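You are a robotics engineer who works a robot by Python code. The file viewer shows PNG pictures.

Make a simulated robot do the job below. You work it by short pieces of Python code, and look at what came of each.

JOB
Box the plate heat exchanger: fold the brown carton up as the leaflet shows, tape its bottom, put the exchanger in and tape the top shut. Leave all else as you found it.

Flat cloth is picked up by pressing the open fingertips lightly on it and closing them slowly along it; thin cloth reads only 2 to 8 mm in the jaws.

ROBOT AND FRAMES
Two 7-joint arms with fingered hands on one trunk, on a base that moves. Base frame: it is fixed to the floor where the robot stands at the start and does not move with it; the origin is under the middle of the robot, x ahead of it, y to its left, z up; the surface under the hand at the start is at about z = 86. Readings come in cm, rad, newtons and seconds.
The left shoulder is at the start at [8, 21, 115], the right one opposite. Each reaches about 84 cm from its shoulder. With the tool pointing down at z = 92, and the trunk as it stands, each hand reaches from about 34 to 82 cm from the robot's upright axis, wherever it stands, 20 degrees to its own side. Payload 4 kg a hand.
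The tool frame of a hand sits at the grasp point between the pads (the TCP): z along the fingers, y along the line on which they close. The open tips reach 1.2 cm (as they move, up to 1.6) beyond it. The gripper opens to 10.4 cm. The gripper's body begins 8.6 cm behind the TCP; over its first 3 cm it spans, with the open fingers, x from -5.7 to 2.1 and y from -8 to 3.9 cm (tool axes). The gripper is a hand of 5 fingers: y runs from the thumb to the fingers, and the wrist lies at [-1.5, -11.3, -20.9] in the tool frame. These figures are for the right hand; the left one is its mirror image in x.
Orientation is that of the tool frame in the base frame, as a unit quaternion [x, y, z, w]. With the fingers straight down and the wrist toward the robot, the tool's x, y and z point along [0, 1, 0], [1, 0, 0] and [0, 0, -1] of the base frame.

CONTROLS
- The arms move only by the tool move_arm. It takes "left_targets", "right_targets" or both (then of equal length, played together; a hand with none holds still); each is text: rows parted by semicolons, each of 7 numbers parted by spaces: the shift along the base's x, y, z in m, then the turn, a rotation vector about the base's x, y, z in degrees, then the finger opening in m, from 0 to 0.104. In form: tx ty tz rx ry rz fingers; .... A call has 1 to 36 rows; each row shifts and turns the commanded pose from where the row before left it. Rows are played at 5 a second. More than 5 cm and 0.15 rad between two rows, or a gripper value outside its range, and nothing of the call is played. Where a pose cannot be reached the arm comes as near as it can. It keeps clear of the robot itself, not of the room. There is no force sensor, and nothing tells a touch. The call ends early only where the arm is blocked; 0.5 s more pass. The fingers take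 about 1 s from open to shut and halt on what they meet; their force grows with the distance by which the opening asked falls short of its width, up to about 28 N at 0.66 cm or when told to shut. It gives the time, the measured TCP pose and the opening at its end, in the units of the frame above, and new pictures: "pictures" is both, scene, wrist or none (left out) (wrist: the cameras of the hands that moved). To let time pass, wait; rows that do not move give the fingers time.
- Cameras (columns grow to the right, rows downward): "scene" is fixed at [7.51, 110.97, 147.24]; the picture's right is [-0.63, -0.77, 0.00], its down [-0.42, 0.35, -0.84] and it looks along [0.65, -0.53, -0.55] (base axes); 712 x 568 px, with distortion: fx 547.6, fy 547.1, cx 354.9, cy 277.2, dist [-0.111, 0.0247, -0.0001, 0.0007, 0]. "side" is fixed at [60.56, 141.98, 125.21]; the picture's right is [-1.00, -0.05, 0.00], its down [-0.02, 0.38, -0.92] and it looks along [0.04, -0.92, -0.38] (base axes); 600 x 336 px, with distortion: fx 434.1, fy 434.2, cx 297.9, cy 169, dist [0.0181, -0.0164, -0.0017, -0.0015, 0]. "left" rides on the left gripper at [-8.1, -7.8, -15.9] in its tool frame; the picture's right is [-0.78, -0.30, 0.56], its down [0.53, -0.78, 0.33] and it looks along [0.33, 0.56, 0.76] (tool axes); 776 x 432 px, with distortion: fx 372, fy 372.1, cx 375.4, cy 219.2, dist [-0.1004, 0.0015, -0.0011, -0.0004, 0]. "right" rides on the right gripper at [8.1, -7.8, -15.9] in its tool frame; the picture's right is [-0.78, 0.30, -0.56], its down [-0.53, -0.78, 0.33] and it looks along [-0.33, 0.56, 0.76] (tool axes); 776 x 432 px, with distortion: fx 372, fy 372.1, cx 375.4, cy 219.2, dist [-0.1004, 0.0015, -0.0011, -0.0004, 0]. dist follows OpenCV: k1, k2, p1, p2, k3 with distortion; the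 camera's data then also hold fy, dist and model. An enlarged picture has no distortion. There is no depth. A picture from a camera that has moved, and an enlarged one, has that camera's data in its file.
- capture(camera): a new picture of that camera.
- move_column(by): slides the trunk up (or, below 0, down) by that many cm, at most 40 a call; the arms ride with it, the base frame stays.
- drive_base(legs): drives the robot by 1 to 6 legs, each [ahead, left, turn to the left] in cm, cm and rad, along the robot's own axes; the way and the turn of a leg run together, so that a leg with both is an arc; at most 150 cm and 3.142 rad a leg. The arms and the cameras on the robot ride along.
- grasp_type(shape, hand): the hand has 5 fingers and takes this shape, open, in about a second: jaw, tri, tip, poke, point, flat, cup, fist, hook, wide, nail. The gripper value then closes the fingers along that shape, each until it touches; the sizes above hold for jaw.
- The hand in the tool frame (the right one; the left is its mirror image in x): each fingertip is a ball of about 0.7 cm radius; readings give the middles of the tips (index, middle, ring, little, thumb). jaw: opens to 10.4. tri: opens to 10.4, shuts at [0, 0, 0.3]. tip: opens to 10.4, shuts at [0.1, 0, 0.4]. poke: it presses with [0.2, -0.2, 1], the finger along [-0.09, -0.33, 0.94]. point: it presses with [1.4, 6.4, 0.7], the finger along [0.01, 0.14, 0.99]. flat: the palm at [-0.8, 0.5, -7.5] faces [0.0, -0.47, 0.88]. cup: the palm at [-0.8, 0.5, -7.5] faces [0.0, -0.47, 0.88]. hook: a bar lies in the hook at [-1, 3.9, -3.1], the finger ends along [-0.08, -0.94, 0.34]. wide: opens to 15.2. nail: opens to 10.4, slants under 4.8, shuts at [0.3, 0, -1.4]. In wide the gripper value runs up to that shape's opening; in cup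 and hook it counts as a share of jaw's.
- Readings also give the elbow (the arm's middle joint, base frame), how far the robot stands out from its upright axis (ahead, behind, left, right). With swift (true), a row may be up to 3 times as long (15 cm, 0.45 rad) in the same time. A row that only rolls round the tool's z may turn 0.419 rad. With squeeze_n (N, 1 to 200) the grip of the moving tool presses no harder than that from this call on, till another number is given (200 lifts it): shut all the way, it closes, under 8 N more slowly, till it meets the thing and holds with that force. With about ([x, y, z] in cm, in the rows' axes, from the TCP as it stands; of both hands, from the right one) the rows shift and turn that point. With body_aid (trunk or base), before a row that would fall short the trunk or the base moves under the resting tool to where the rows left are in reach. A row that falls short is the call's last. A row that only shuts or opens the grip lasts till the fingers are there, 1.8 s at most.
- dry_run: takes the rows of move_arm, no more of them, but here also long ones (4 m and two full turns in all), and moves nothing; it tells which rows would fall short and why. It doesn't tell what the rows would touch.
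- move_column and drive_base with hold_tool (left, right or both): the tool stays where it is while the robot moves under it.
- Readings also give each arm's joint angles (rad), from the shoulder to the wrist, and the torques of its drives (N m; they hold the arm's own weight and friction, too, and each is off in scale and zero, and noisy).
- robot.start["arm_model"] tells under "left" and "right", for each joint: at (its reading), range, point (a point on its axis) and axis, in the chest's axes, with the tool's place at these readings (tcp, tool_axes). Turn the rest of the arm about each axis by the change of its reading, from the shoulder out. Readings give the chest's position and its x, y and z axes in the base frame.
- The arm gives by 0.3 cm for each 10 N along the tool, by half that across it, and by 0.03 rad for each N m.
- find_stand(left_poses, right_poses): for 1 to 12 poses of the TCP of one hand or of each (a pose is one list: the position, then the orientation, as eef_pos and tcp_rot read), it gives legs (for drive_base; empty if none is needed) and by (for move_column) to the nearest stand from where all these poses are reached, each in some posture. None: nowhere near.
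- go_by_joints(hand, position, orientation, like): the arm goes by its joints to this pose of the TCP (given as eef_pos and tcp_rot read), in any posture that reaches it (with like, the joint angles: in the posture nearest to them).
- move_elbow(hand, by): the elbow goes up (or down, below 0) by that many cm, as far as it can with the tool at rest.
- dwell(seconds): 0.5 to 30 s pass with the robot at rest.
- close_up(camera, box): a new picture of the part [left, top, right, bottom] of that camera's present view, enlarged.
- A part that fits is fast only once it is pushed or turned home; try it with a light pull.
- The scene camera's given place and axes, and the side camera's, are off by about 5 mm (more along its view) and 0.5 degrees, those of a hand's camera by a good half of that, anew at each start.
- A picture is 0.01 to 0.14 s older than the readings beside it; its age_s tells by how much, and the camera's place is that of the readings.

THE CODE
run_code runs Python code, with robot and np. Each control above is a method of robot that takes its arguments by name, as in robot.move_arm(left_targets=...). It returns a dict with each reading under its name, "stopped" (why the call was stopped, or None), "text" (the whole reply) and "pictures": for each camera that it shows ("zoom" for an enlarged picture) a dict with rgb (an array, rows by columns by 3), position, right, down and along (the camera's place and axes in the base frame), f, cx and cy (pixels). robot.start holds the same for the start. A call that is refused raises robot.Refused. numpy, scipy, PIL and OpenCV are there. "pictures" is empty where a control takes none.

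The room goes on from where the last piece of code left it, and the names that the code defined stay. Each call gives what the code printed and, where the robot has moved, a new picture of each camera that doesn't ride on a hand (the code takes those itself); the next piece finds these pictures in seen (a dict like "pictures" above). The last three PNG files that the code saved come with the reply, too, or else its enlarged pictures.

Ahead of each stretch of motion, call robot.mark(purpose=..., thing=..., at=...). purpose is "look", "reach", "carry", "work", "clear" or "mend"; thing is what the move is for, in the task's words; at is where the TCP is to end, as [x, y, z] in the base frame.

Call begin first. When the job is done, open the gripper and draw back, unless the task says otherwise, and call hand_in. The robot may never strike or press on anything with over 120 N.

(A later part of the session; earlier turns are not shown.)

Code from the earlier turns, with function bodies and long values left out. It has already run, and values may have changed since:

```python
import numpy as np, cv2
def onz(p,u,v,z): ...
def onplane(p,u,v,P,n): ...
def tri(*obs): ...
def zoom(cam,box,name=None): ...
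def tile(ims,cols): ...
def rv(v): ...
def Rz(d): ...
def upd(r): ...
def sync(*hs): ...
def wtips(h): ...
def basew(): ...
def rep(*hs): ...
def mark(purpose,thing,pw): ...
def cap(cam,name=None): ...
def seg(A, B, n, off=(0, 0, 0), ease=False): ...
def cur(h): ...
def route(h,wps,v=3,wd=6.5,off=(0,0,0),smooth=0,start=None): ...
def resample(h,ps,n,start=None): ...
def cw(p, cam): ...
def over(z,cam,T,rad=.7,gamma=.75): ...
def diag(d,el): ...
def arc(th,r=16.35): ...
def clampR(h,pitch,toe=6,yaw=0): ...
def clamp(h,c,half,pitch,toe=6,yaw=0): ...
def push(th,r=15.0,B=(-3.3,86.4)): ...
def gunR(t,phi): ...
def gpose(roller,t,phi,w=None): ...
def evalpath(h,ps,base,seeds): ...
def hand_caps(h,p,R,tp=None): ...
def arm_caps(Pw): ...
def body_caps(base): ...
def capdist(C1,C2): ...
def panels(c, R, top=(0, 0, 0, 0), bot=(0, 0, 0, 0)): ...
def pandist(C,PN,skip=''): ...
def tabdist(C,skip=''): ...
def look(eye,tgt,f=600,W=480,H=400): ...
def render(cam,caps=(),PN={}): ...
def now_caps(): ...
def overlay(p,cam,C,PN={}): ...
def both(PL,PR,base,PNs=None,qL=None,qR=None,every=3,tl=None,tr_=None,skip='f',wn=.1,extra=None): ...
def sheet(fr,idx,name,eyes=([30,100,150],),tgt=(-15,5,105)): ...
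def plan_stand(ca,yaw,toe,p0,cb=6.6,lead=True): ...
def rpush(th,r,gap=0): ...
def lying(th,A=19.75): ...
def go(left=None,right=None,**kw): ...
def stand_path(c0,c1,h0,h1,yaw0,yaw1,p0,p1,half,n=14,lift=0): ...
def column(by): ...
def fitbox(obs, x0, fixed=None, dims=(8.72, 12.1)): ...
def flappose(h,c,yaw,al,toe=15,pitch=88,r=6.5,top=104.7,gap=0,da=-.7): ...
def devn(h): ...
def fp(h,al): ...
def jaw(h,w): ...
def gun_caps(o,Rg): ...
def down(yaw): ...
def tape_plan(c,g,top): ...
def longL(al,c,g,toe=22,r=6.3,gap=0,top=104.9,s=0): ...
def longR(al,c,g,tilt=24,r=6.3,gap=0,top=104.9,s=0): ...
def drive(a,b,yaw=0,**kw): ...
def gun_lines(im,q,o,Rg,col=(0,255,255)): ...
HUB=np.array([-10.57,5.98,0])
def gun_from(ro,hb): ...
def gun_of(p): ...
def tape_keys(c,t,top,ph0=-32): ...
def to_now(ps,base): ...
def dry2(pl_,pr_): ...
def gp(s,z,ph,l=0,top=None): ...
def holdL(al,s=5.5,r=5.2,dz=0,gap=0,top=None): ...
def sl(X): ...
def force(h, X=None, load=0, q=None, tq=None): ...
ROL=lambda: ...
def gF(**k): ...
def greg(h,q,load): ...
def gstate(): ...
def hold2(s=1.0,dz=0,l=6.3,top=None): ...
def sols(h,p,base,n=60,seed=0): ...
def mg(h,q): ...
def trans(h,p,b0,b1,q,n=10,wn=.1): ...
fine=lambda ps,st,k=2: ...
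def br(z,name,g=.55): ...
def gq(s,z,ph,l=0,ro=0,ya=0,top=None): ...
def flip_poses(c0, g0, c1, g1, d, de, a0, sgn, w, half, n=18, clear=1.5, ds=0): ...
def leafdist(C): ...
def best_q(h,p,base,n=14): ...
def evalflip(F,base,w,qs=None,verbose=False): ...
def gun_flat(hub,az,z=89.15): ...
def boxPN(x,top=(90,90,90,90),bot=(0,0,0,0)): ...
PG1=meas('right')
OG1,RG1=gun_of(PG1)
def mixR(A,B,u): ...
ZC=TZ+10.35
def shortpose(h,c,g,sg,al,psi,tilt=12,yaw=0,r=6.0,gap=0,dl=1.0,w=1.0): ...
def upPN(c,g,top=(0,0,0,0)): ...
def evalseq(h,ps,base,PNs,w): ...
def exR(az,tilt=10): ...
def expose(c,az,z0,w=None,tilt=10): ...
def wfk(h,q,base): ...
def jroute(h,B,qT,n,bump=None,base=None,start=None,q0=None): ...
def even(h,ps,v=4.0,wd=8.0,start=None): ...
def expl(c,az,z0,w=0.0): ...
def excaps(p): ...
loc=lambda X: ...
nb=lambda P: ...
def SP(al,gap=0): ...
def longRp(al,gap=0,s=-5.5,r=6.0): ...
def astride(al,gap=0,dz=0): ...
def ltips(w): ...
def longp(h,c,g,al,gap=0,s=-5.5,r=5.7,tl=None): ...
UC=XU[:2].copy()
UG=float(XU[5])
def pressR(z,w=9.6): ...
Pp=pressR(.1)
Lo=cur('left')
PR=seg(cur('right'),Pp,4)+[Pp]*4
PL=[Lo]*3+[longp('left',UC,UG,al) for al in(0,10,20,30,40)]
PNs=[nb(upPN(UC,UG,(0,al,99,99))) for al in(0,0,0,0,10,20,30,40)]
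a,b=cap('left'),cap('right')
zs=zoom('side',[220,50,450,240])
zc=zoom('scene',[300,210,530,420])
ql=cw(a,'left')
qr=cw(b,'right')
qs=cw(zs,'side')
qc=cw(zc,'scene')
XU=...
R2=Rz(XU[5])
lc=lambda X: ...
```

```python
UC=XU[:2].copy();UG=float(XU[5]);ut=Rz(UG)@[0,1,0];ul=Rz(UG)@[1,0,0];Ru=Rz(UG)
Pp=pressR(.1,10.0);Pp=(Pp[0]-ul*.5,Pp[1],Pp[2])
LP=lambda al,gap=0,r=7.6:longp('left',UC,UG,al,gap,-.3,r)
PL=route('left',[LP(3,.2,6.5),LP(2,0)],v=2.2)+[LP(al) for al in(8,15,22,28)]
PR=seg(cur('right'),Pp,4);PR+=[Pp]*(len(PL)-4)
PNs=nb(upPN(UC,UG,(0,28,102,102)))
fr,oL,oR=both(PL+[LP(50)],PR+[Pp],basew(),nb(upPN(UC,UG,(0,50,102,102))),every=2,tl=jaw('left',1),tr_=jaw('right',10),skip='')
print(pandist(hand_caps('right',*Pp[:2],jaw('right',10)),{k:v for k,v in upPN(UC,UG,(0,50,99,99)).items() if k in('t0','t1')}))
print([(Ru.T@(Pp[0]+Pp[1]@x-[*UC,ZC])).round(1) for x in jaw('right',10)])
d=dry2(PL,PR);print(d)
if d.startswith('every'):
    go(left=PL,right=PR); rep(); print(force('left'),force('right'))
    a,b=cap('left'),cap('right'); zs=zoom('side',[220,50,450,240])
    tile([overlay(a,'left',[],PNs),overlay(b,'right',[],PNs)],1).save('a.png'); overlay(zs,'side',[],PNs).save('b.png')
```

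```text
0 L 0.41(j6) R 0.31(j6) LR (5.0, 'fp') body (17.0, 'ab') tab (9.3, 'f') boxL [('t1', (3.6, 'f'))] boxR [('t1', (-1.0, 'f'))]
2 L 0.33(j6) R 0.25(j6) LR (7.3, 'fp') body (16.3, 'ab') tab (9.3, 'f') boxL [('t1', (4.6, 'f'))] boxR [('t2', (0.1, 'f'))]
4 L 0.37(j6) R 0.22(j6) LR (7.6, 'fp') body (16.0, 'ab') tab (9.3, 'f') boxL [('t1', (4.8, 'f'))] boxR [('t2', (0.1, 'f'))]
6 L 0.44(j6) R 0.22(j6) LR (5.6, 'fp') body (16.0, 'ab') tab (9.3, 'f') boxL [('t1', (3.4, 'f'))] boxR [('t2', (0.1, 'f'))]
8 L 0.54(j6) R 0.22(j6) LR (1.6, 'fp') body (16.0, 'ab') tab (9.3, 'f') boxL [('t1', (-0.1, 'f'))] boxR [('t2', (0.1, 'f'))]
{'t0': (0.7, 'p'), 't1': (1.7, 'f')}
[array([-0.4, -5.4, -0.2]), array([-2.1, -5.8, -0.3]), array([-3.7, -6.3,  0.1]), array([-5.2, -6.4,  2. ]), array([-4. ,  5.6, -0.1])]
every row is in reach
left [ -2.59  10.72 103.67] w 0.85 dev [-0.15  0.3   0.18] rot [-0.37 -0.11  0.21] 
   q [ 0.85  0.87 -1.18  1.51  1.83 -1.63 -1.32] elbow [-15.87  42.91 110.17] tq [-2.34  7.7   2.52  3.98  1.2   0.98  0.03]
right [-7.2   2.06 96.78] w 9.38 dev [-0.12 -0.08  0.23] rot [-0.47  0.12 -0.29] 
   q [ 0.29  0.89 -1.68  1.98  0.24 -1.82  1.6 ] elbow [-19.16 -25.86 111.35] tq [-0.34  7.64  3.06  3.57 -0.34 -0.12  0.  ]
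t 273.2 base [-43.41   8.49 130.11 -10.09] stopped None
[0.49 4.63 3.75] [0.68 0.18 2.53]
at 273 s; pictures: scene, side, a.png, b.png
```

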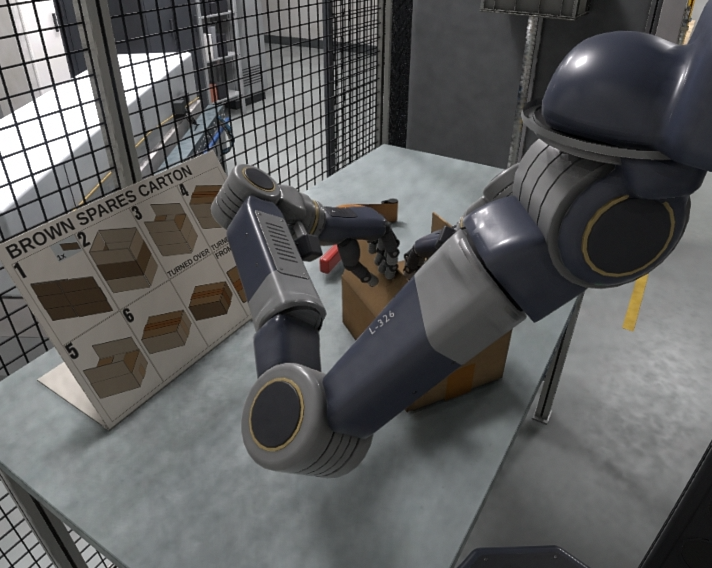

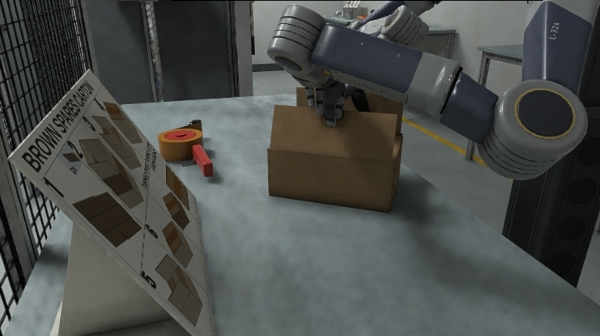

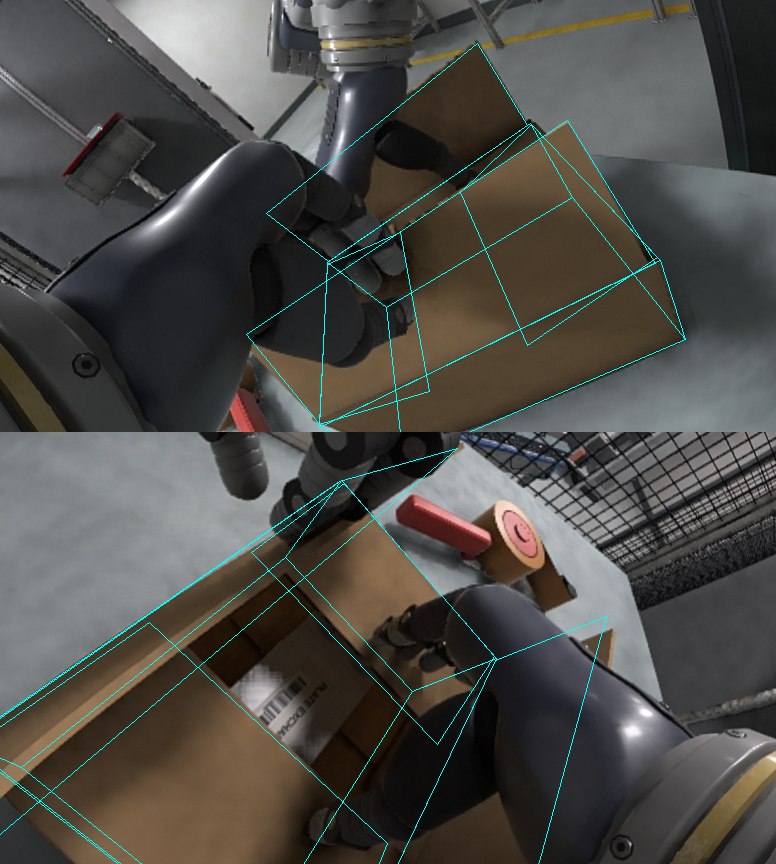

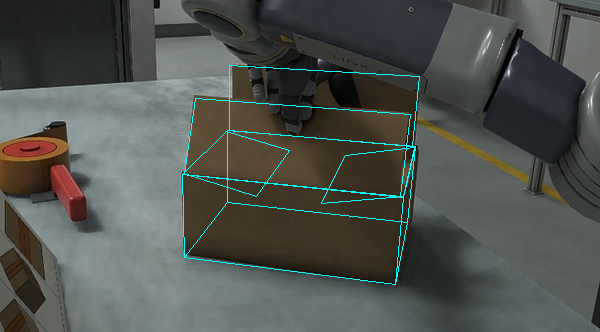

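```python
def longR2(al,gap=0,r=7.5,s=0.0):
    a=np.radians(al);up=np.array([0,0,1.]);psi=np.interp(al,[0,50,88],[20,8,3])
    R=rv(np.cross(up,-ul)*psi)@down(UG-90+15);d=up*np.cos(a)+ul*np.sin(a);n=-ul*np.cos(a)+up*np.sin(a)
    T=jaw('right',1)@R.T;hn=T@n;wt=np.exp(-(hn-hn.min())/.35);wt/=wt.sum();Tc=wt@T
    cr=np.array([*UC,ZC])-ul*8.55+ut*s
    return (cr+d*r+n*(.85+gap)-(Tc-n*(Tc@n-hn.min())),R,1.0)
rL=lambda al:np.interp(al,[45,88],[7.6,5.4])
cr_=cur('right');Rq=longR2(0,1.2)
PR=[cr_]*2+route('right',[(cr_[0]+[0,0,4],cr_[1],9.0,2.5),(cr_[0]+[0,0,11]-ul*1.5,mixR(cr_[1],Rq[1],.3),4),(Rq[0]+[0,0,4.5]+ul*1.5,Rq[1],1.0),(Rq[0]+[0,0,2],Rq[1],1.0,2),Rq],v=3.4,smooth=1)
n1=len(PR);aL=np.interp(np.arange(n1),[0,1,3,5,n1-2],[36,45,52,60,88])
PL=[LP(al,0,rL(al)) for al in aL];aR=[0]*n1
for al in(2,10,19,28,37,46,56,66,76,83,87): PR.append(longR2(al,0,rL(al)));PL.append(PL[-1]);aR.append(al)
aL=list(aL)+[88]*11
PNs=[nb(upPN(UC,UG,(r_,l_,92,92))) for r_,l_ in zip(aR,aL)]
fr,oL,oR=both(PL,PR,basew(),[{k:v for k,v in P.items() if k in('t0','t1')} for P in PNs],every=1,tl=jaw('left',1),tr_=lambda i:jaw('right',PR[i][2]),skip='')
print(dry2(PL,PR))
```

```text
0 L 0.42(j6) R 0.21(j6) LR (3.6, 'fp') body (16.2, 'ab') tab (9.3, 'f') boxL [('t1', (-0.1, 'f'))] boxR [('t0', (0.7, 'p'))]
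1 L 0.47(j6) R 0.22(j6) LR (2.3, 'fp') body (16.2, 'ab') tab (9.3, 'f') boxL [('t1', (-0.0, 'f'))] boxR [('t0', (0.7, 'p'))]
2 L 0.49(j6) R 0.17(j6) LR (1.5, 'fp') body (15.0, 'ab') tab (11.3, 'f') boxL [('t1', (-0.1, 'f'))] boxR [('t0', (1.0, 'p'))]
3 L 0.51(j6) R 0.13(j6) LR (1.2, 'ff') body (13.8, 'ab') tab (13.4, 'f') boxL [('t1', (-0.0, 'f'))] boxR [('t1', (1.6, 'f'))]
4 L 0.52(j6) R 0.10(j6) LR (1.1, 'ff') body (12.6, 'ab') tab (13.5, 'f') boxL [('t1', (-0.1, 'f'))] boxR [('t0', (1.6, 'f'))]
5 L 0.54(j6) R 0.10(j6) LR (1.9, 'ff') body (11.3, 'ab') tab (13.1, 'f') boxL [('t1', (-0.0, 'f'))] boxR [('t0', (1.5, 'f'))]
6 L 0.55(j6) R 0.12(j6) LR (3.5, 'ff') body (10.1, 'ab') tab (12.5, 'f') boxL [('t1', (-0.1, 'f'))] boxR [('t0', (2.0, 'f'))]
7 L 0.56(j6) R 0.18(j6) LR (5.7, 'ff') body (8.9, 'ab') tab (12.0, 'f') boxL [('t1', (-0.0, 'f'))] boxR [('t0', (1.7, 'f'))]
8 L 0.58(j6) R 0.14(j4) LR (8.1, 'ff') body (7.7, 'ab') tab (11.5, 'f') boxL [('t1', (-0.1, 'f'))] boxR [('t0', (1.8, 'f'))]
9 L 0.58(j6) R 0.07(j4) LR (9.9, 'ff') body (6.9, 'ab') tab (11.0, 'f') boxL [('t1', (-0.1, 'f'))] boxR [('t0', (2.1, 'f'))]
10 L 0.59(j6) R 0.04(j4) LR (10.8, 'ff') body (6.9, 'ab') tab (10.7, 'f') boxL [('t1', (-0.2, 'f'))] boxR [('t0', (1.7, 'f'))]
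11 L 0.59(j6) R 0.04(j4) LR (10.9, 'ff') body (7.5, 'ab') tab (10.5, 'f') boxL [('t1', (-0.1, 'f'))] boxR [('t0', (1.1, 'f'))]
12 L 0.60(j6) R 0.07(j4) LR (10.6, 'ff') body (8.5, 'ab') tab (10.5, 'f') boxL [('t1', (-0.1, 'f'))] boxR [('t0', (1.1, 'f'))]
13 L 0.60(j6) R 0.10(j4) LR (9.2, 'ff') body (8.8, 'ab') tab (10.5, 'f') boxL [('t1', (-0.1, 'f'))] boxR [('t0', (-0.0, 'f'))]
14 L 0.60(j6) R 0.14(j4) LR (8.2, 'ff') body (9.0, 'ab') tab (10.5, 'f') boxL [('t1', (-0.1, 'f'))] boxR [('t0', (-0.0, 'f'))]
15 L 0.60(j6) R 0.18(j4) LR (7.0, 'ff') body (9.4, 'ab') tab (10.5, 'f') boxL [('t1', (-0.1, 'f'))] boxR [('t0', (-0.0, 'f'))]
16 L 0.60(j6) R 0.24(j4) LR (5.8, 'ff') body (9.9, 'ab') tab (10.5, 'f') boxL [('t1', (-0.1, 'f'))] boxR [('t0', (-0.1, 'f'))]
17 L 0.60(j6) R 0.24(j6) LR (4.6, 'ff') body (10.5, 'ab') tab (10.5, 'f') boxL [('t1', (-0.1, 'f'))] boxR [('t0', (-0.0, 'f'))]
18 L 0.60(j6) R 0.22(j6) LR (3.5, 'ff') body (11.2, 'ab') tab (10.5, 'f') boxL [('t1', (-0.1, 'f'))] boxR [('t0', (-0.1, 'f'))]
19 L 0.61(j6) R 0.23(j6) LR (2.7, 'ff') body (12.1, 'ab') tab (10.5, 'f') boxL [('t1', (-0.1, 'f'))] boxR [('t0', (-0.0, 'f'))]
20 L 0.61(j6) R 0.24(j6) LR (2.1, 'ff') body (12.9, 'ab') tab (10.5, 'f') boxL [('t1', (-0.1, 'f'))] boxR [('t0', (-0.1, 'f'))]
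21 L 0.61(j6) R 0.26(j6) LR (1.4, 'ff') body (13.7, 'ab') tab (10.5, 'f') boxL [('t1', (-0.1, 'f'))] boxR [('t0', (-0.0, 'f'))]
22 L 0.61(j6) R 0.26(j6) LR (1.2, 'ff') body (14.2, 'ab') tab (10.5, 'f') boxL [('t1', (-0.1, 'f'))] boxR [('t0', (-0.0, 'f'))]
23 L 0.61(j6) R 0.27(j6) LR (1.1, 'ff') body (14.5, 'ab') tab (10.5, 'f') boxL [('t1', (-0.1, 'f'))] boxR [('t0', (-0.0, 'f'))]
right hand would fall short: row 11 (row 11: the arm would meet the robot's body; short by 1.3 cm and 0.017 rad; another posture of the arm reaches the last pose; with body_aid the robot looks for a place from which the rows are in reach)
at 275 s; pictures: scene, side
```

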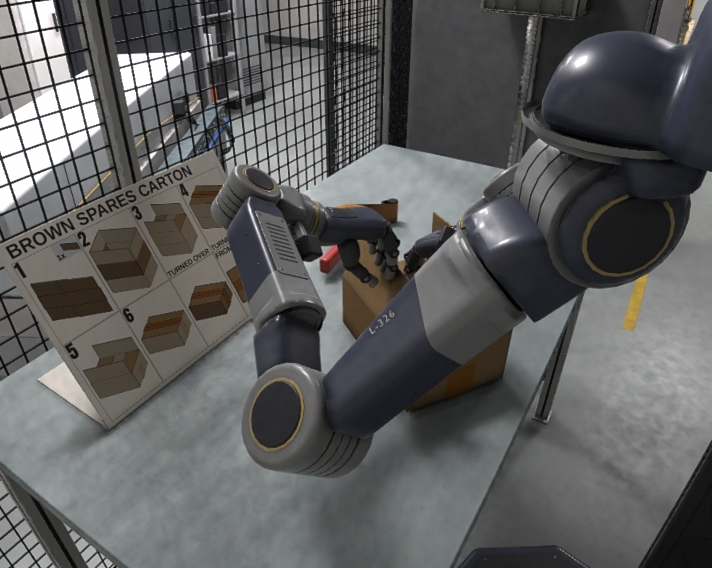

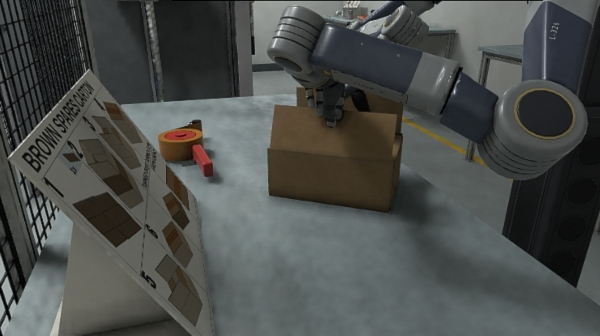

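```python
def longR2(al,gap=0,r=7.5,s=-1.5,yw=62):
    a=np.radians(al);up=np.array([0,0,1.]);psi=np.interp(al,[0,50,88],[22,15,12])
    R=rv(np.cross(up,-ul)*psi)@down(UG-90+yw);d=up*np.cos(a)+ul*np.sin(a);n=-ul*np.cos(a)+up*np.sin(a)
    T=jaw('right',1)@R.T;hn=T@n;wt=np.exp(-(hn-hn.min())/.35);wt/=wt.sum();Tc=wt@T
    cr=np.array([*UC,ZC])-ul*8.55+ut*s
    return (cr+d*r+n*(.85+gap)-(Tc-n*(Tc@n-hn.min())),R,1.0)
Rq=longR2(0,1.3)
PR=[cr_]*2+route('right',[(cr_[0]+[0,0,4],cr_[1],9.0,2.5),(cr_[0]+[0,0,10.5]-ul*1-ut*1.5,mixR(cr_[1],Rq[1],.35),4),(Rq[0]+[0,0,4.2]+ul*2,mixR(cr_[1],Rq[1],.9),1.0),(Rq[0]+[0,0,2],Rq[1],1.0,2),Rq],v=3.4,wd=7.5,smooth=1)
n1=len(PR);aL=np.interp(np.arange(n1),[0,1,3,5,n1-2],[36,45,50,56,88])
PL=[LP(al,0,rL(al)) for al in aL];aR=[0]*n1
for al in(2,10,19,28,37,46,56,66,76,83,87): PR.append(longR2(al,0,rL(al)));PL.append(PL[-1]);aR.append(al)
aL=list(aL)+[88]*11
PNs=[nb(upPN(UC,UG,(r_,l_,92,92))) for r_,l_ in zip(aR,aL)]
fr,oL,oR=both(PL,PR,basew(),[{k:v for k,v in P.items() if k in('t0','t1')} for P in PNs],every=2,tl=jaw('left',1),tr_=lambda i:jaw('right',PR[i][2]),skip='')
d=dry2(PL,PR);print(d,n1)
```

```text
0 L 0.42(j6) R 0.21(j6) LR (3.6, 'fp') body (16.2, 'ab') tab (9.3, 'f') boxL [('t1', (-0.1, 'f'))] boxR [('t0', (0.7, 'p'))]
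2 L 0.48(j6) R 0.17(j6) LR (1.6, 'fp') body (15.0, 'ab') tab (11.3, 'f') boxL [('t1', (-0.0, 'f'))] boxR [('t0', (1.0, 'p'))]
4 L 0.52(j6) R 0.20(j6) LR (0.7, 'ff') body (13.0, 'ab') tab (13.9, 'f') boxL [('t1', (-0.0, 'f'))] boxR [('t1', (1.7, 'f'))]
6 L 0.55(j6) R 0.32(j4) LR (2.0, 'ff') body (11.9, 'ab') tab (13.0, 'f') boxL [('t1', (-0.0, 'f'))] boxR [('t0', (2.5, 'f'))]
8 L 0.57(j6) R 0.20(j4) LR (5.6, 'ff') body (11.7, 'ab') tab (12.0, 'f') boxL [('t1', (-0.1, 'f'))] boxR [('t0', (0.9, 'f'))]
10 L 0.59(j6) R 0.18(j4) LR (9.4, 'ff') body (13.0, 'cb') tab (11.0, 'f') boxL [('t1', (-0.1, 'f'))] boxR [('t0', (1.7, 'f'))]
12 L 0.60(j6) R 0.24(j4) LR (10.8, 'ff') body (13.9, 'cb') tab (10.5, 'f') boxL [('t1', (-0.1, 'f'))] boxR [('t0', (1.1, 'f'))]
14 L 0.60(j6) R 0.28(j4) LR (9.2, 'ff') body (15.3, 'cb') tab (10.5, 'f') boxL [('t1', (-0.1, 'f'))] boxR [('t0', (-0.2, 'f'))]
16 L 0.60(j6) R 0.29(j4) LR (6.9, 'ff') body (15.8, 'cb') tab (10.5, 'f') boxL [('t1', (-0.1, 'f'))] boxR [('t0', (-0.0, 'f'))]
18 L 0.60(j6) R 0.33(j4) LR (4.5, 'ff') body (16.7, 'cb') tab (10.5, 'f') boxL [('t1', (-0.1, 'f'))] boxR [('t0', (-0.1, 'f'))]
20 L 0.61(j6) R 0.38(j4) LR (2.3, 'ff') body (17.7, 'ab') tab (10.5, 'f') boxL [('t1', (-0.1, 'f'))] boxR [('t0', (-0.1, 'f'))]
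22 L 0.61(j6) R 0.44(j4) LR (0.6, 'ff') body (19.0, 'ab') tab (10.5, 'f') boxL [('t1', (-0.1, 'f'))] boxR [('t0', (-0.0, 'f'))]
24 L 0.61(j6) R 0.47(j4) LR (0.1, 'ff') body (19.5, 'cb') tab (10.5, 'f') boxL [('t1', (-0.1, 'f'))] boxR [('t0', (-0.1, 'f'))]
every row is in reach 14
at 277 s; pictures: scene, side
```

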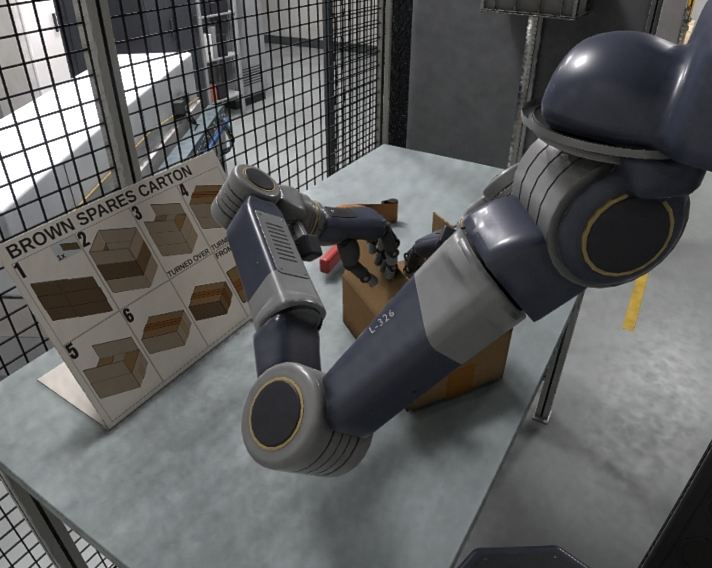

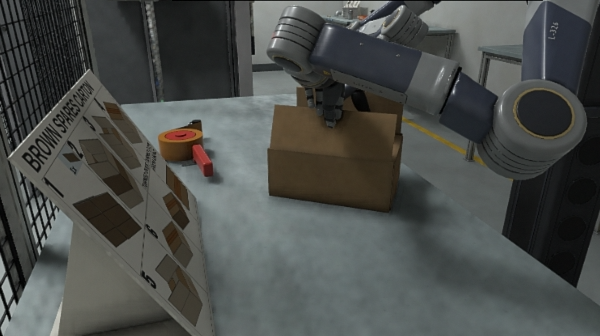

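```python
mark('work','carton: fold the left long flap flat',PL[n1-1][0])
go(left=PL[:n1],right=PR[:n1]); rep(); print(force('left'),force('right'))
a,b=cap('left'),cap('right'); zs=zoom('side',[220,50,450,240])
tile([overlay(a,'left',[],PNs[n1-1]),overlay(b,'right',[],PNs[n1-1])],1).save('a.png'); overlay(zs,'side',[],PNs[n1-1]).save('b.png')
```

```text
left [-3.76  8.17 98.3 ] w 1.19 dev [-0.09 -0.02  0.34] rot [-0.26 -0.28  0.01] 
   q [ 0.8   0.83 -1.3   1.55  1.63 -1.51 -1.28] elbow [-15.64  41.86 109.51] tq [-0.82  6.3   1.37  2.76 -0.43  0.05 -0.11]
right [-10.68  -6.93 103.84] w 0.97 dev [-0.07 -0.06 -0.01] rot [-0.07 -0.23 -0.31] 
   q [ 1.49  1.26 -2.05  2.31  0.94 -0.45  0.3 ] elbow [-43.83 -42.21 121.61] tq [-0.5   7.63  3.82  4.35  0.06  1.1   0.12]
t 280.5 base [-43.56   8.14 130.26 -10.09] stopped None
[ 0.07  0.11 10.65] [ 1.66  1.07 -1.34]
at 280 s; pictures: scene, side, a.png, b.png
```

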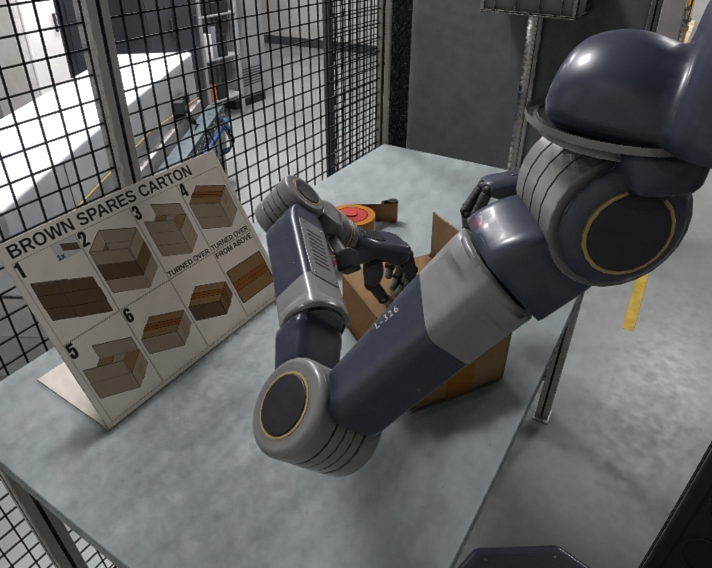

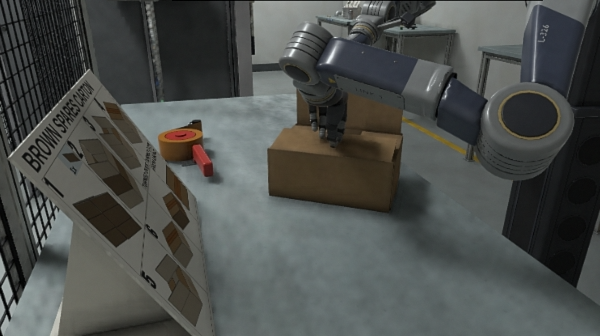

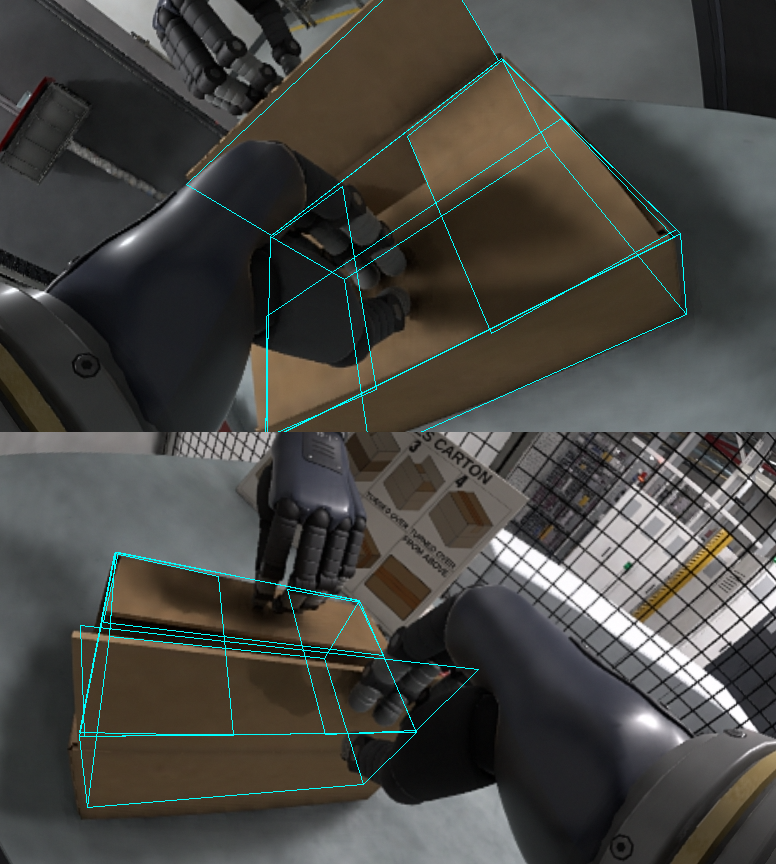

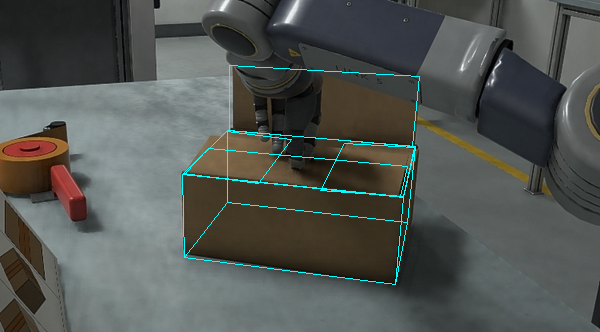

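```python
mark('work','carton: fold the right long flap flat',PR[-1][0])
go(right=[(p[0]-ul*.3,p[1],p[2]) for p in PR[n1:]]); rep(); print(force('left'),force('right'))
upd(robot.dwell(seconds=2.5)); print(force('left'),force('right'))
a,b=cap('left'),cap('right'); zs=zoom('side',[240,80,430,230])
tile([br(a,None,.6),br(b,None,.6)],1).save('a.png'); br(zs,'b.png',.7); zc=zoom('scene',[320,230,530,430]);br(zc,'c.png',.7)
```

```text
left [-4.04  7.92 98.48] w 1.2 dev [-0.37 -0.27  0.52] rot [-0.51 -0.29  0.03] 
   q [ 0.8   0.83 -1.3   1.55  1.64 -1.51 -1.28] elbow [-15.47  41.59 109.27] tq [ 1.16  7.6   1.82  1.46 -1.48 -0.23 -0.2 ]
right [-6.82  0.72 98.25] w 1.04 dev [-0.14 -0.15  0.2 ] rot [-0.03 -0.15 -0.33] 
   q [ 0.98  0.9  -1.9   2.12  0.5  -0.91  0.6 ] elbow [-31.62 -36.34 111.82] tq [-0.72  6.24  2.66  2.99 -0.26  0.56  0.03]
t 283.2 base [-43.58   8.26 129.99 -10.09] stopped None
[-2.79 -4.21 11.79] [-2.61 -2.34  6.45]
[-1.72 -3.57 10.44] [-1.32 -0.69  3.35]
at 286 s; pictures: scene, side, a.png, b.png, c.png
```

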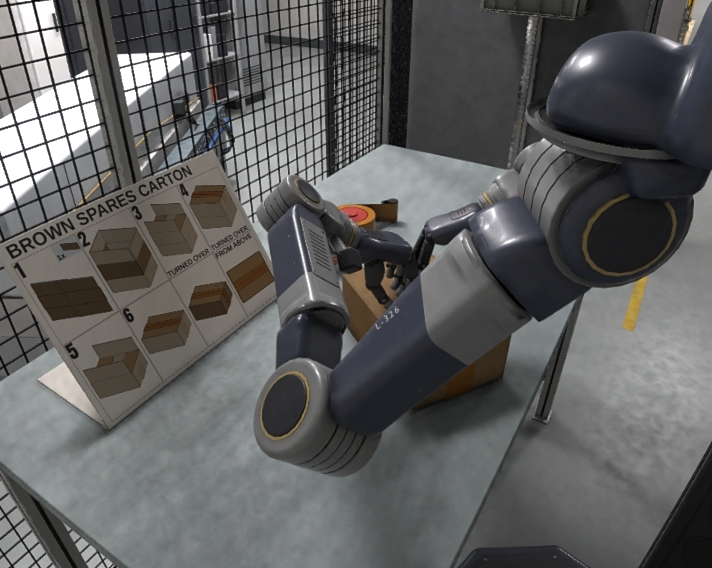

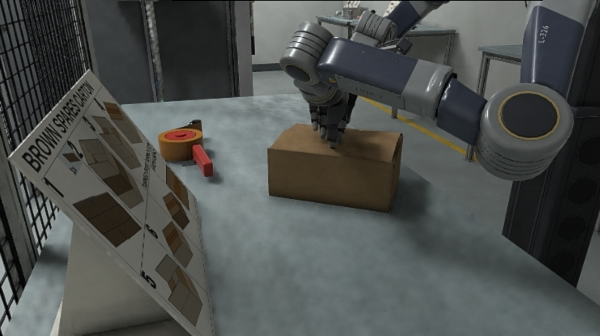

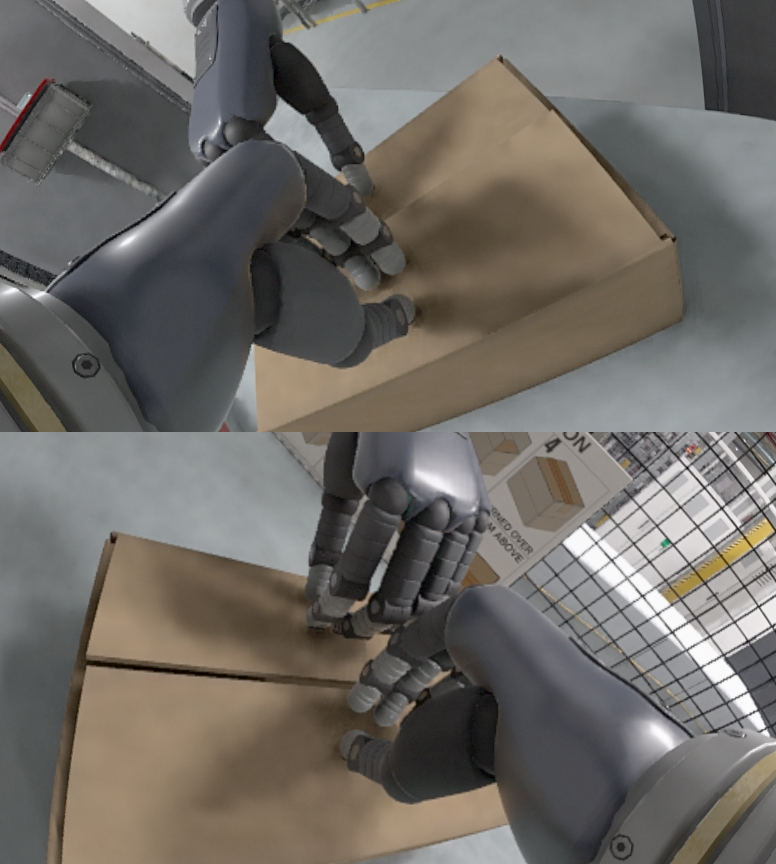

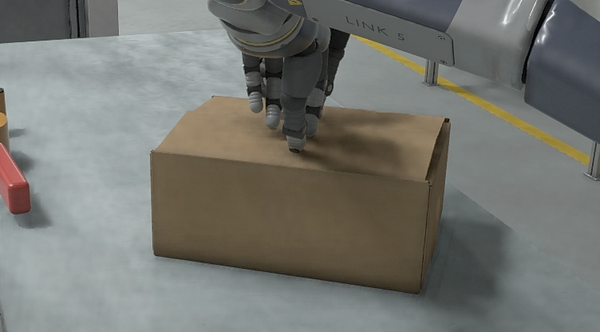

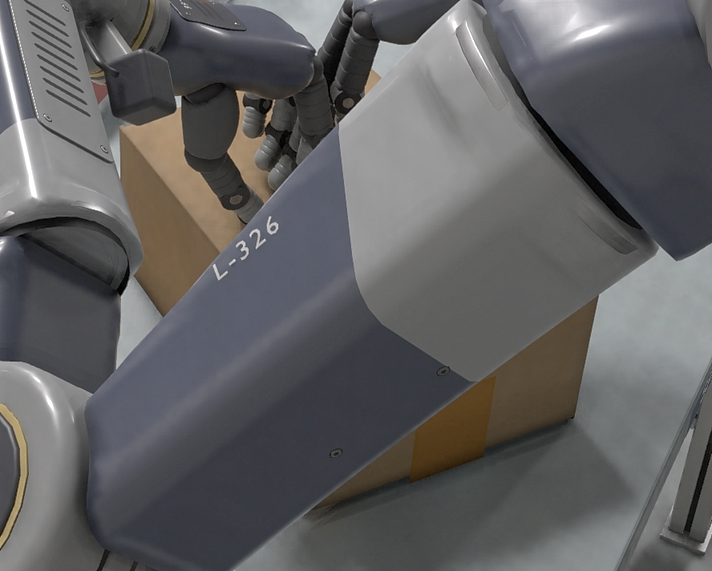

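```python
ql=cw(a,'left');qr=cw(b,'right');qs=cw(zs,'side');qc=cw(zc,'scene')
XU=fitbox([(ql,683,319,(1,1,0)),(ql,676,238,(1,1,10.25)),(ql,500,55,(-1,1,10.25)),(qr,112,101,(1,1,10.25)),(qs,154,255,(1,-1,0)),(qs,150,151,(1,-1,10.25)),(qs,420,293,(1,1,0)),(qs,430,182,(1,1,10.25)),(qs,449,119,(-1,1,10.25)),(qs,213,96,(-1,-1,10.25)),(qc,574,419,(-1,1,0)),(qc,120,127,(1,-1,10.25))],XU,fixed=[3,4])
UC=XU[:2].copy();UG=float(XU[5]);ut=Rz(UG)@[0,1,0];ul=Rz(UG)@[1,0,0];Ru=Rz(UG)
G=UG;tt=ut.copy();lat=ul.copy();C3=np.array([UC[0],UC[1],0.]);TOP=96.85
X,e=tri((ql,549,111),(qr,87,228));print('seam near end',sl(X),e)
Gp=(PG1[0]+[0,0,9.0],PG1[1],14.0)
PR=route('right',[longR2(70,.3,6)+(2,),longR2(45,1.0,7)+(2.5,),(longR2(45,1,7)[0]+[5,-5,3.5],mixR(longR2(45)[1],Gp[1],.3),4),(Gp[0]+[-4,1,2],Gp[1],14.0),Gp],v=4,wd=7.5,smooth=2)
A0=holdL(25,5.5,5.2,0,.6)
PL=route('left',[LP(70,.3,5.8)+(1.5,),LP(45,.8,6.5)+(2,),(np.r_[LP(45,.8,6.5)[0][:2],ZC+9.6]+ut*1.5,mixR(LP(45)[1],A0[1],.4),3.0,2),(A0[0]+[0,0,4.6],A0[1],15.2,1.2),(A0[0]+[0,0,2.2],A0[1],15.2,2.5),A0],v=2.5,wd=6,smooth=1)
print(len(PL),len(PR));n=max(len(PL),len(PR));PL=resample('left',PL,n);PR=resample('right',PR,n)
PNs=[{k:v for k,v in upPN(UC,UG,(max(36,87-i*14),max(40,85-i*11),90,90)).items() if k in('t0','t1')} for i in range(1,n+1)]
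fr,oL,oR=both(PL,PR,basew(),PNs,every=1,tl=lambda i:ltips(PL[i][2]),tr_=lambda i:jaw('right',min(10.4,PR[i][2])),skip='')
d=dry2(PL,PR);print(d)
```

```text
fit [-6.23  3.49 86.14  0.    0.   58.92  0.67] res 0.26
seam near end [11.64 -0.1   0.5 ] [0.14 0.14]
16 16
0 L 0.49(j6) R 0.42(j4) LR (1.0, 'ff') body (18.7, 'ab') tab (11.2, 'f') boxL [('t1', (-0.1, 'f'))] boxR [('t0', (-0.5, 'f'))]
1 L 0.49(j6) R 0.38(j4) LR (1.9, 'ff') body (17.7, 'ab') tab (12.2, 'f') boxL [('t1', (-0.2, 'f'))] boxR [('t0', (-0.8, 'f'))]
2 L 0.47(j6) R 0.34(j4) LR (3.5, 'ff') body (16.9, 'ab') tab (13.3, 'f') boxL [('t1', (-0.0, 'f'))] boxR [('t0', (-0.8, 'f'))]
3 L 0.47(j6) R 0.32(j4) LR (5.3, 'ff') body (16.5, 'ab') tab (14.6, 'f') boxL [('t1', (0.1, 'f'))] boxR [('t0', (-0.2, 'f'))]
4 L 0.49(j6) R 0.34(j4) LR (6.2, 'ff') body (16.9, 'ab') tab (15.8, 'f') boxL [('t1', (0.8, 'f'))] boxR [('t0', (1.0, 'f'))]
5 L 0.52(j6) R 0.40(j4) LR (8.4, 'ff') body (18.5, 'ab') tab (17.1, 'f') boxL [('t1', (1.4, 'f'))] boxR [('t0', (1.8, 'f'))]
6 L 0.55(j6) R 0.50(j4) LR (11.3, 'ff') body (20.9, 'ab') tab (17.9, 'f') boxL [('t1', (2.0, 'f'))] boxR [('t0', (2.3, 'f'))]
7 L 0.58(j6) R 0.62(j4) LR (11.0, 'fc') body (23.1, 'ab') tab (17.4, 'f') boxL [('t1', (2.2, 'f'))] boxR [('t0', (4.9, 'f'))]
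8 L 0.62(j6) R 0.75(j4) LR (9.6, 'fc') body (21.7, 'cb') tab (16.8, 'f') boxL [('t1', (2.8, 'f'))] boxR [('t0', (5.5, 'f'))]
9 L 0.66(j6) R 0.88(j6) LR (9.9, 'fc') body (20.3, 'cb') tab (16.2, 'f') boxL [('t0', (2.6, 'f'))] boxR [('t0', (7.1, 'f'))]
10 L 0.63(j4) R 0.89(j6) LR (12.0, 'fc') body (18.9, 'cb') tab (15.6, 'f') boxL [('t0', (1.6, 'f'))] boxR [('t0', (9.3, 'f'))]
11 L 0.59(j4) R 0.91(j6) LR (15.0, 'fc') body (17.6, 'cb') tab (15.0, 'f') boxL [('t0', (1.7, 'f'))] boxR [('t0', (12.2, 'f'))]
12 L 0.54(j4) R 0.93(j6) LR (18.5, 'fc') body (16.5, 'cb') tab (14.4, 'f') boxL [('t0', (2.8, 'f'))] boxR [('t0', (15.3, 'f'))]
13 L 0.51(j4) R 0.93(j2) LR (21.2, 'fa') body (15.9, 'cb') tab (13.7, 'f') boxL [('t0', (3.6, 'f'))] boxR [('t0', (17.3, 'c'))]
14 L 0.52(j4) R 0.78(j4) LR (22.0, 'fa') body (16.6, 'cb') tab (12.8, 'f') boxL [('t0', (2.6, 'f'))] boxR [('t0', (18.8, 'c'))]
15 L 0.54(j4) R 0.60(j4) LR (22.6, 'fa') body (17.9, 'cb') tab (11.8, 'f') boxL [('t0', (1.1, 'f'))] boxR [('t0', (19.9, 'a'))]
every row is in reach
at 286 s; pictures: scene, side
```

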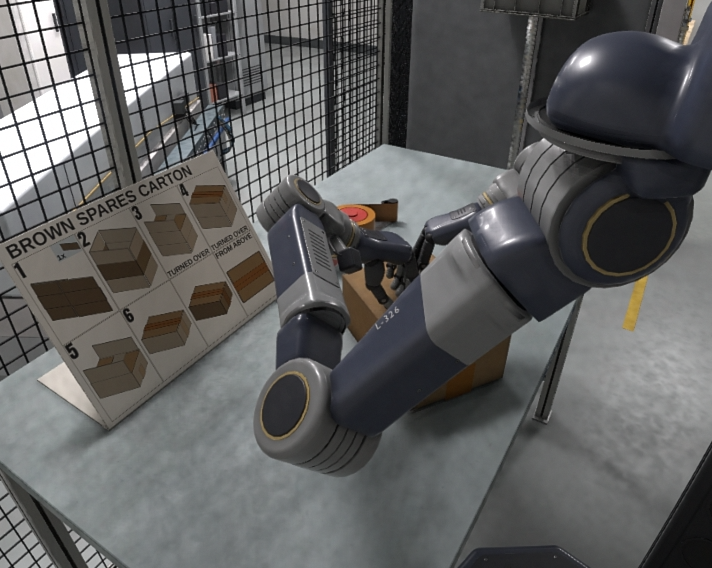

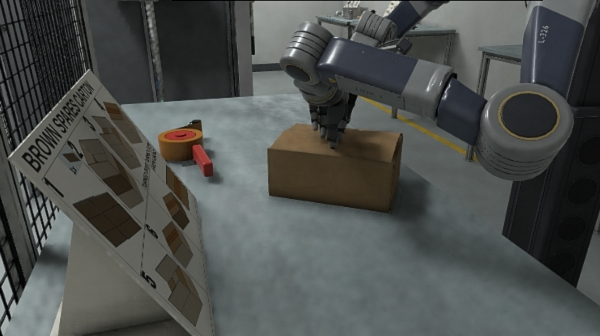

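```python
mark('reach','tape gun, with the left hand astride the top flaps',PG1[0])
go(left=PL,right=PR); rep(); print(force('left'))
a,b=cap('left'),cap('right'); zs=zoom('side',[240,60,430,230])
PNn=nb(upPN(UC,UG,(36,40,87,87)))
tile([overlay(a,'left',[],PNn),br(b,None,.7)],1).save('a.png'); overlay(zs,'side',[],PNn).save('b.png'); zc=zoom('scene',[315,180,420,260]);br(zc,'c.png',.8)
```

```text
left [-10.97   6.38 100.27] w 14.98 dev [-0.03  0.05 -0.38] rot [-0.19 -0.31 -0.14] 
   q [ 0.89  0.84 -1.51  2.04  1.25 -1.36 -0.56] elbow [-16.5   43.73 110.01] tq [-0.31  5.58  3.31  3.85  0.6   1.02  0.  ]
right [ 26.22 -22.01  99.  ] w 13.97 dev [-0.01 -0.23 -0.04] rot [-0.29 -0.18 -0.25] 
   q [ 0.3   1.29 -1.32  0.69  0.91 -0.91  0.49] elbow [-14.46 -28.72 121.14] tq [-0.4  16.59  3.31  3.02 -0.3   0.81  0.11]
t 290.1 base [-43.31   8.24 130.11 -10.09] stopped None
[0.16 0.2  0.64]
at 290 s; pictures: scene, side, a.png, b.png, c.png
```

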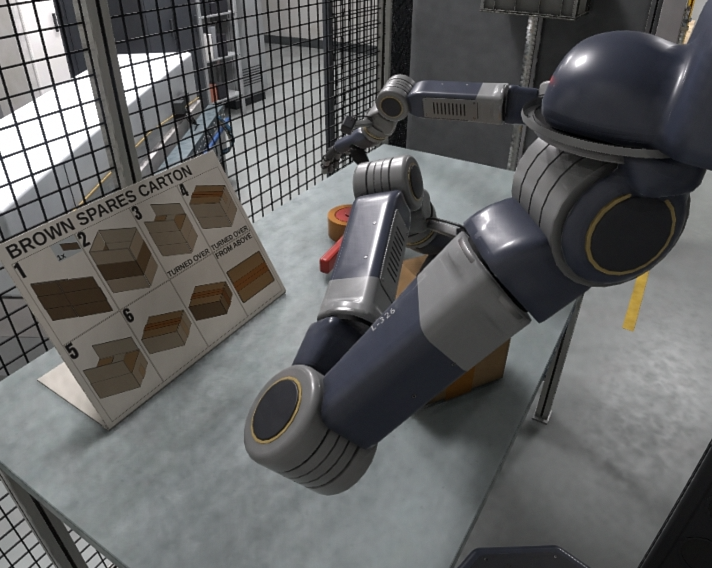

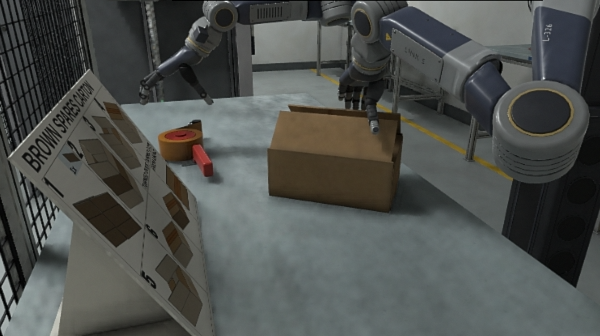

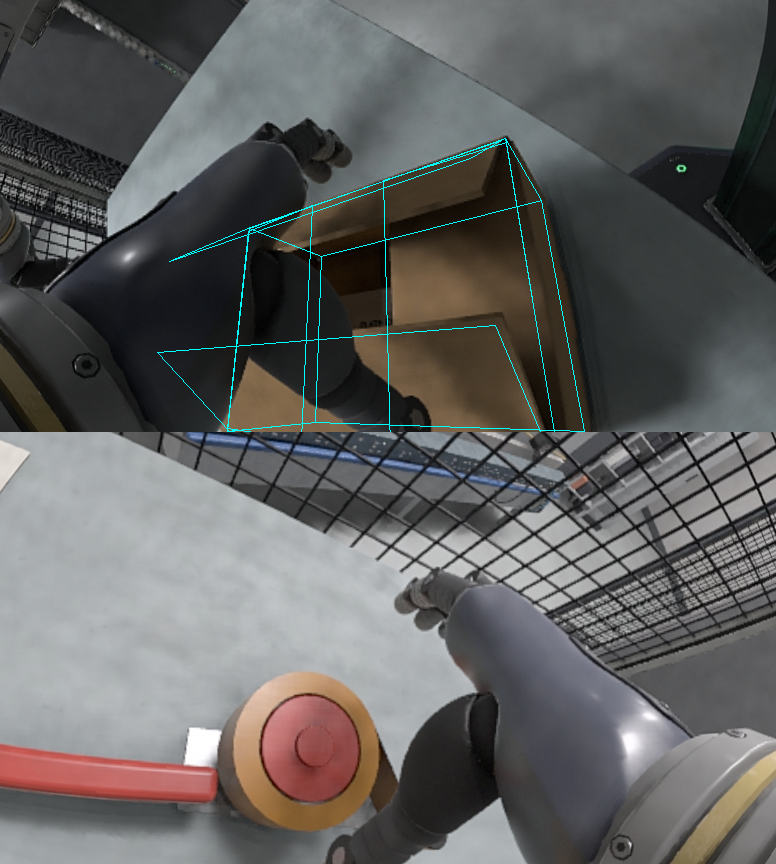

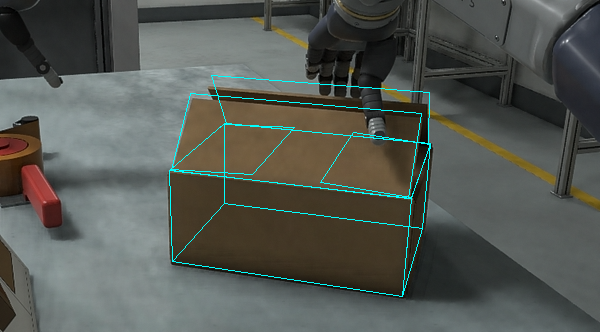

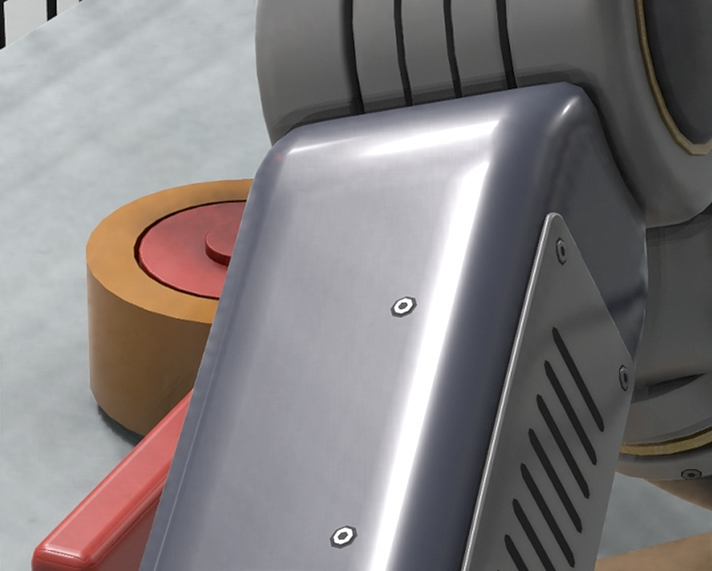

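```python
sync()
qr=cw(b,'right');hubm=onz(qr,314,314,92.25);print('hub',hubm,'expected',OG1+RG1@HUB)
PL=[holdL(al,5.5,5.2,dz) for al,dz in[(36,0),(46,0),(55,0),(64,0),(72,0),(79,-.1),(85,-.25),(90,-.45)]]
mark('work','carton: press the top flaps shut',PL[-1][0])
go(left=PL); rep(); print(force('left'))
a=cap('left'); br(a,'a.png',.6); zs=zoom('side',[240,80,430,230]); br(zs,'b.png',.7)
print(np.array([sl(x) for x in wtips('left')]).round(2))
```

```text
hub [ 25.84 -22.17  92.25] expected [ 25.5  -22.54  89.7 ]
left [-10.84   6.41  98.15] w 8.36 dev [0.1  0.09 0.7 ] rot [-0.33  0.08  0.31] 
   q [ 0.93  0.79 -1.57  2.01  1.21 -1.33 -0.61] elbow [-17.88  44.06 109.12] tq [-0.59  5.94  1.83  1.53 -0.46 -0.17 -0.23]
right [ 26.18 -22.    99.04] w 13.97 dev [-0.04  0.01  0.04] rot [0. 0. 0.] 
   q [ 0.3   1.29 -1.32  0.68  0.91 -0.91  0.49] elbow [-14.38 -28.29 121.45] tq [-0.38 17.1   3.16  2.57 -0.2   0.83  0.03]
t 293.0 base [-43.43   8.22 130.11 -10.09] stopped None
[-1.18 -1.6  10.36]
[[ 4.59 -3.83  0.86]
 [ 2.78 -3.88  1.03]
 [ 1.14 -3.41  1.36]
 [-0.02 -2.55  2.61]
 [ 7.16  4.19  0.72]]
at 293 s; pictures: scene, side, a.png, b.png
```

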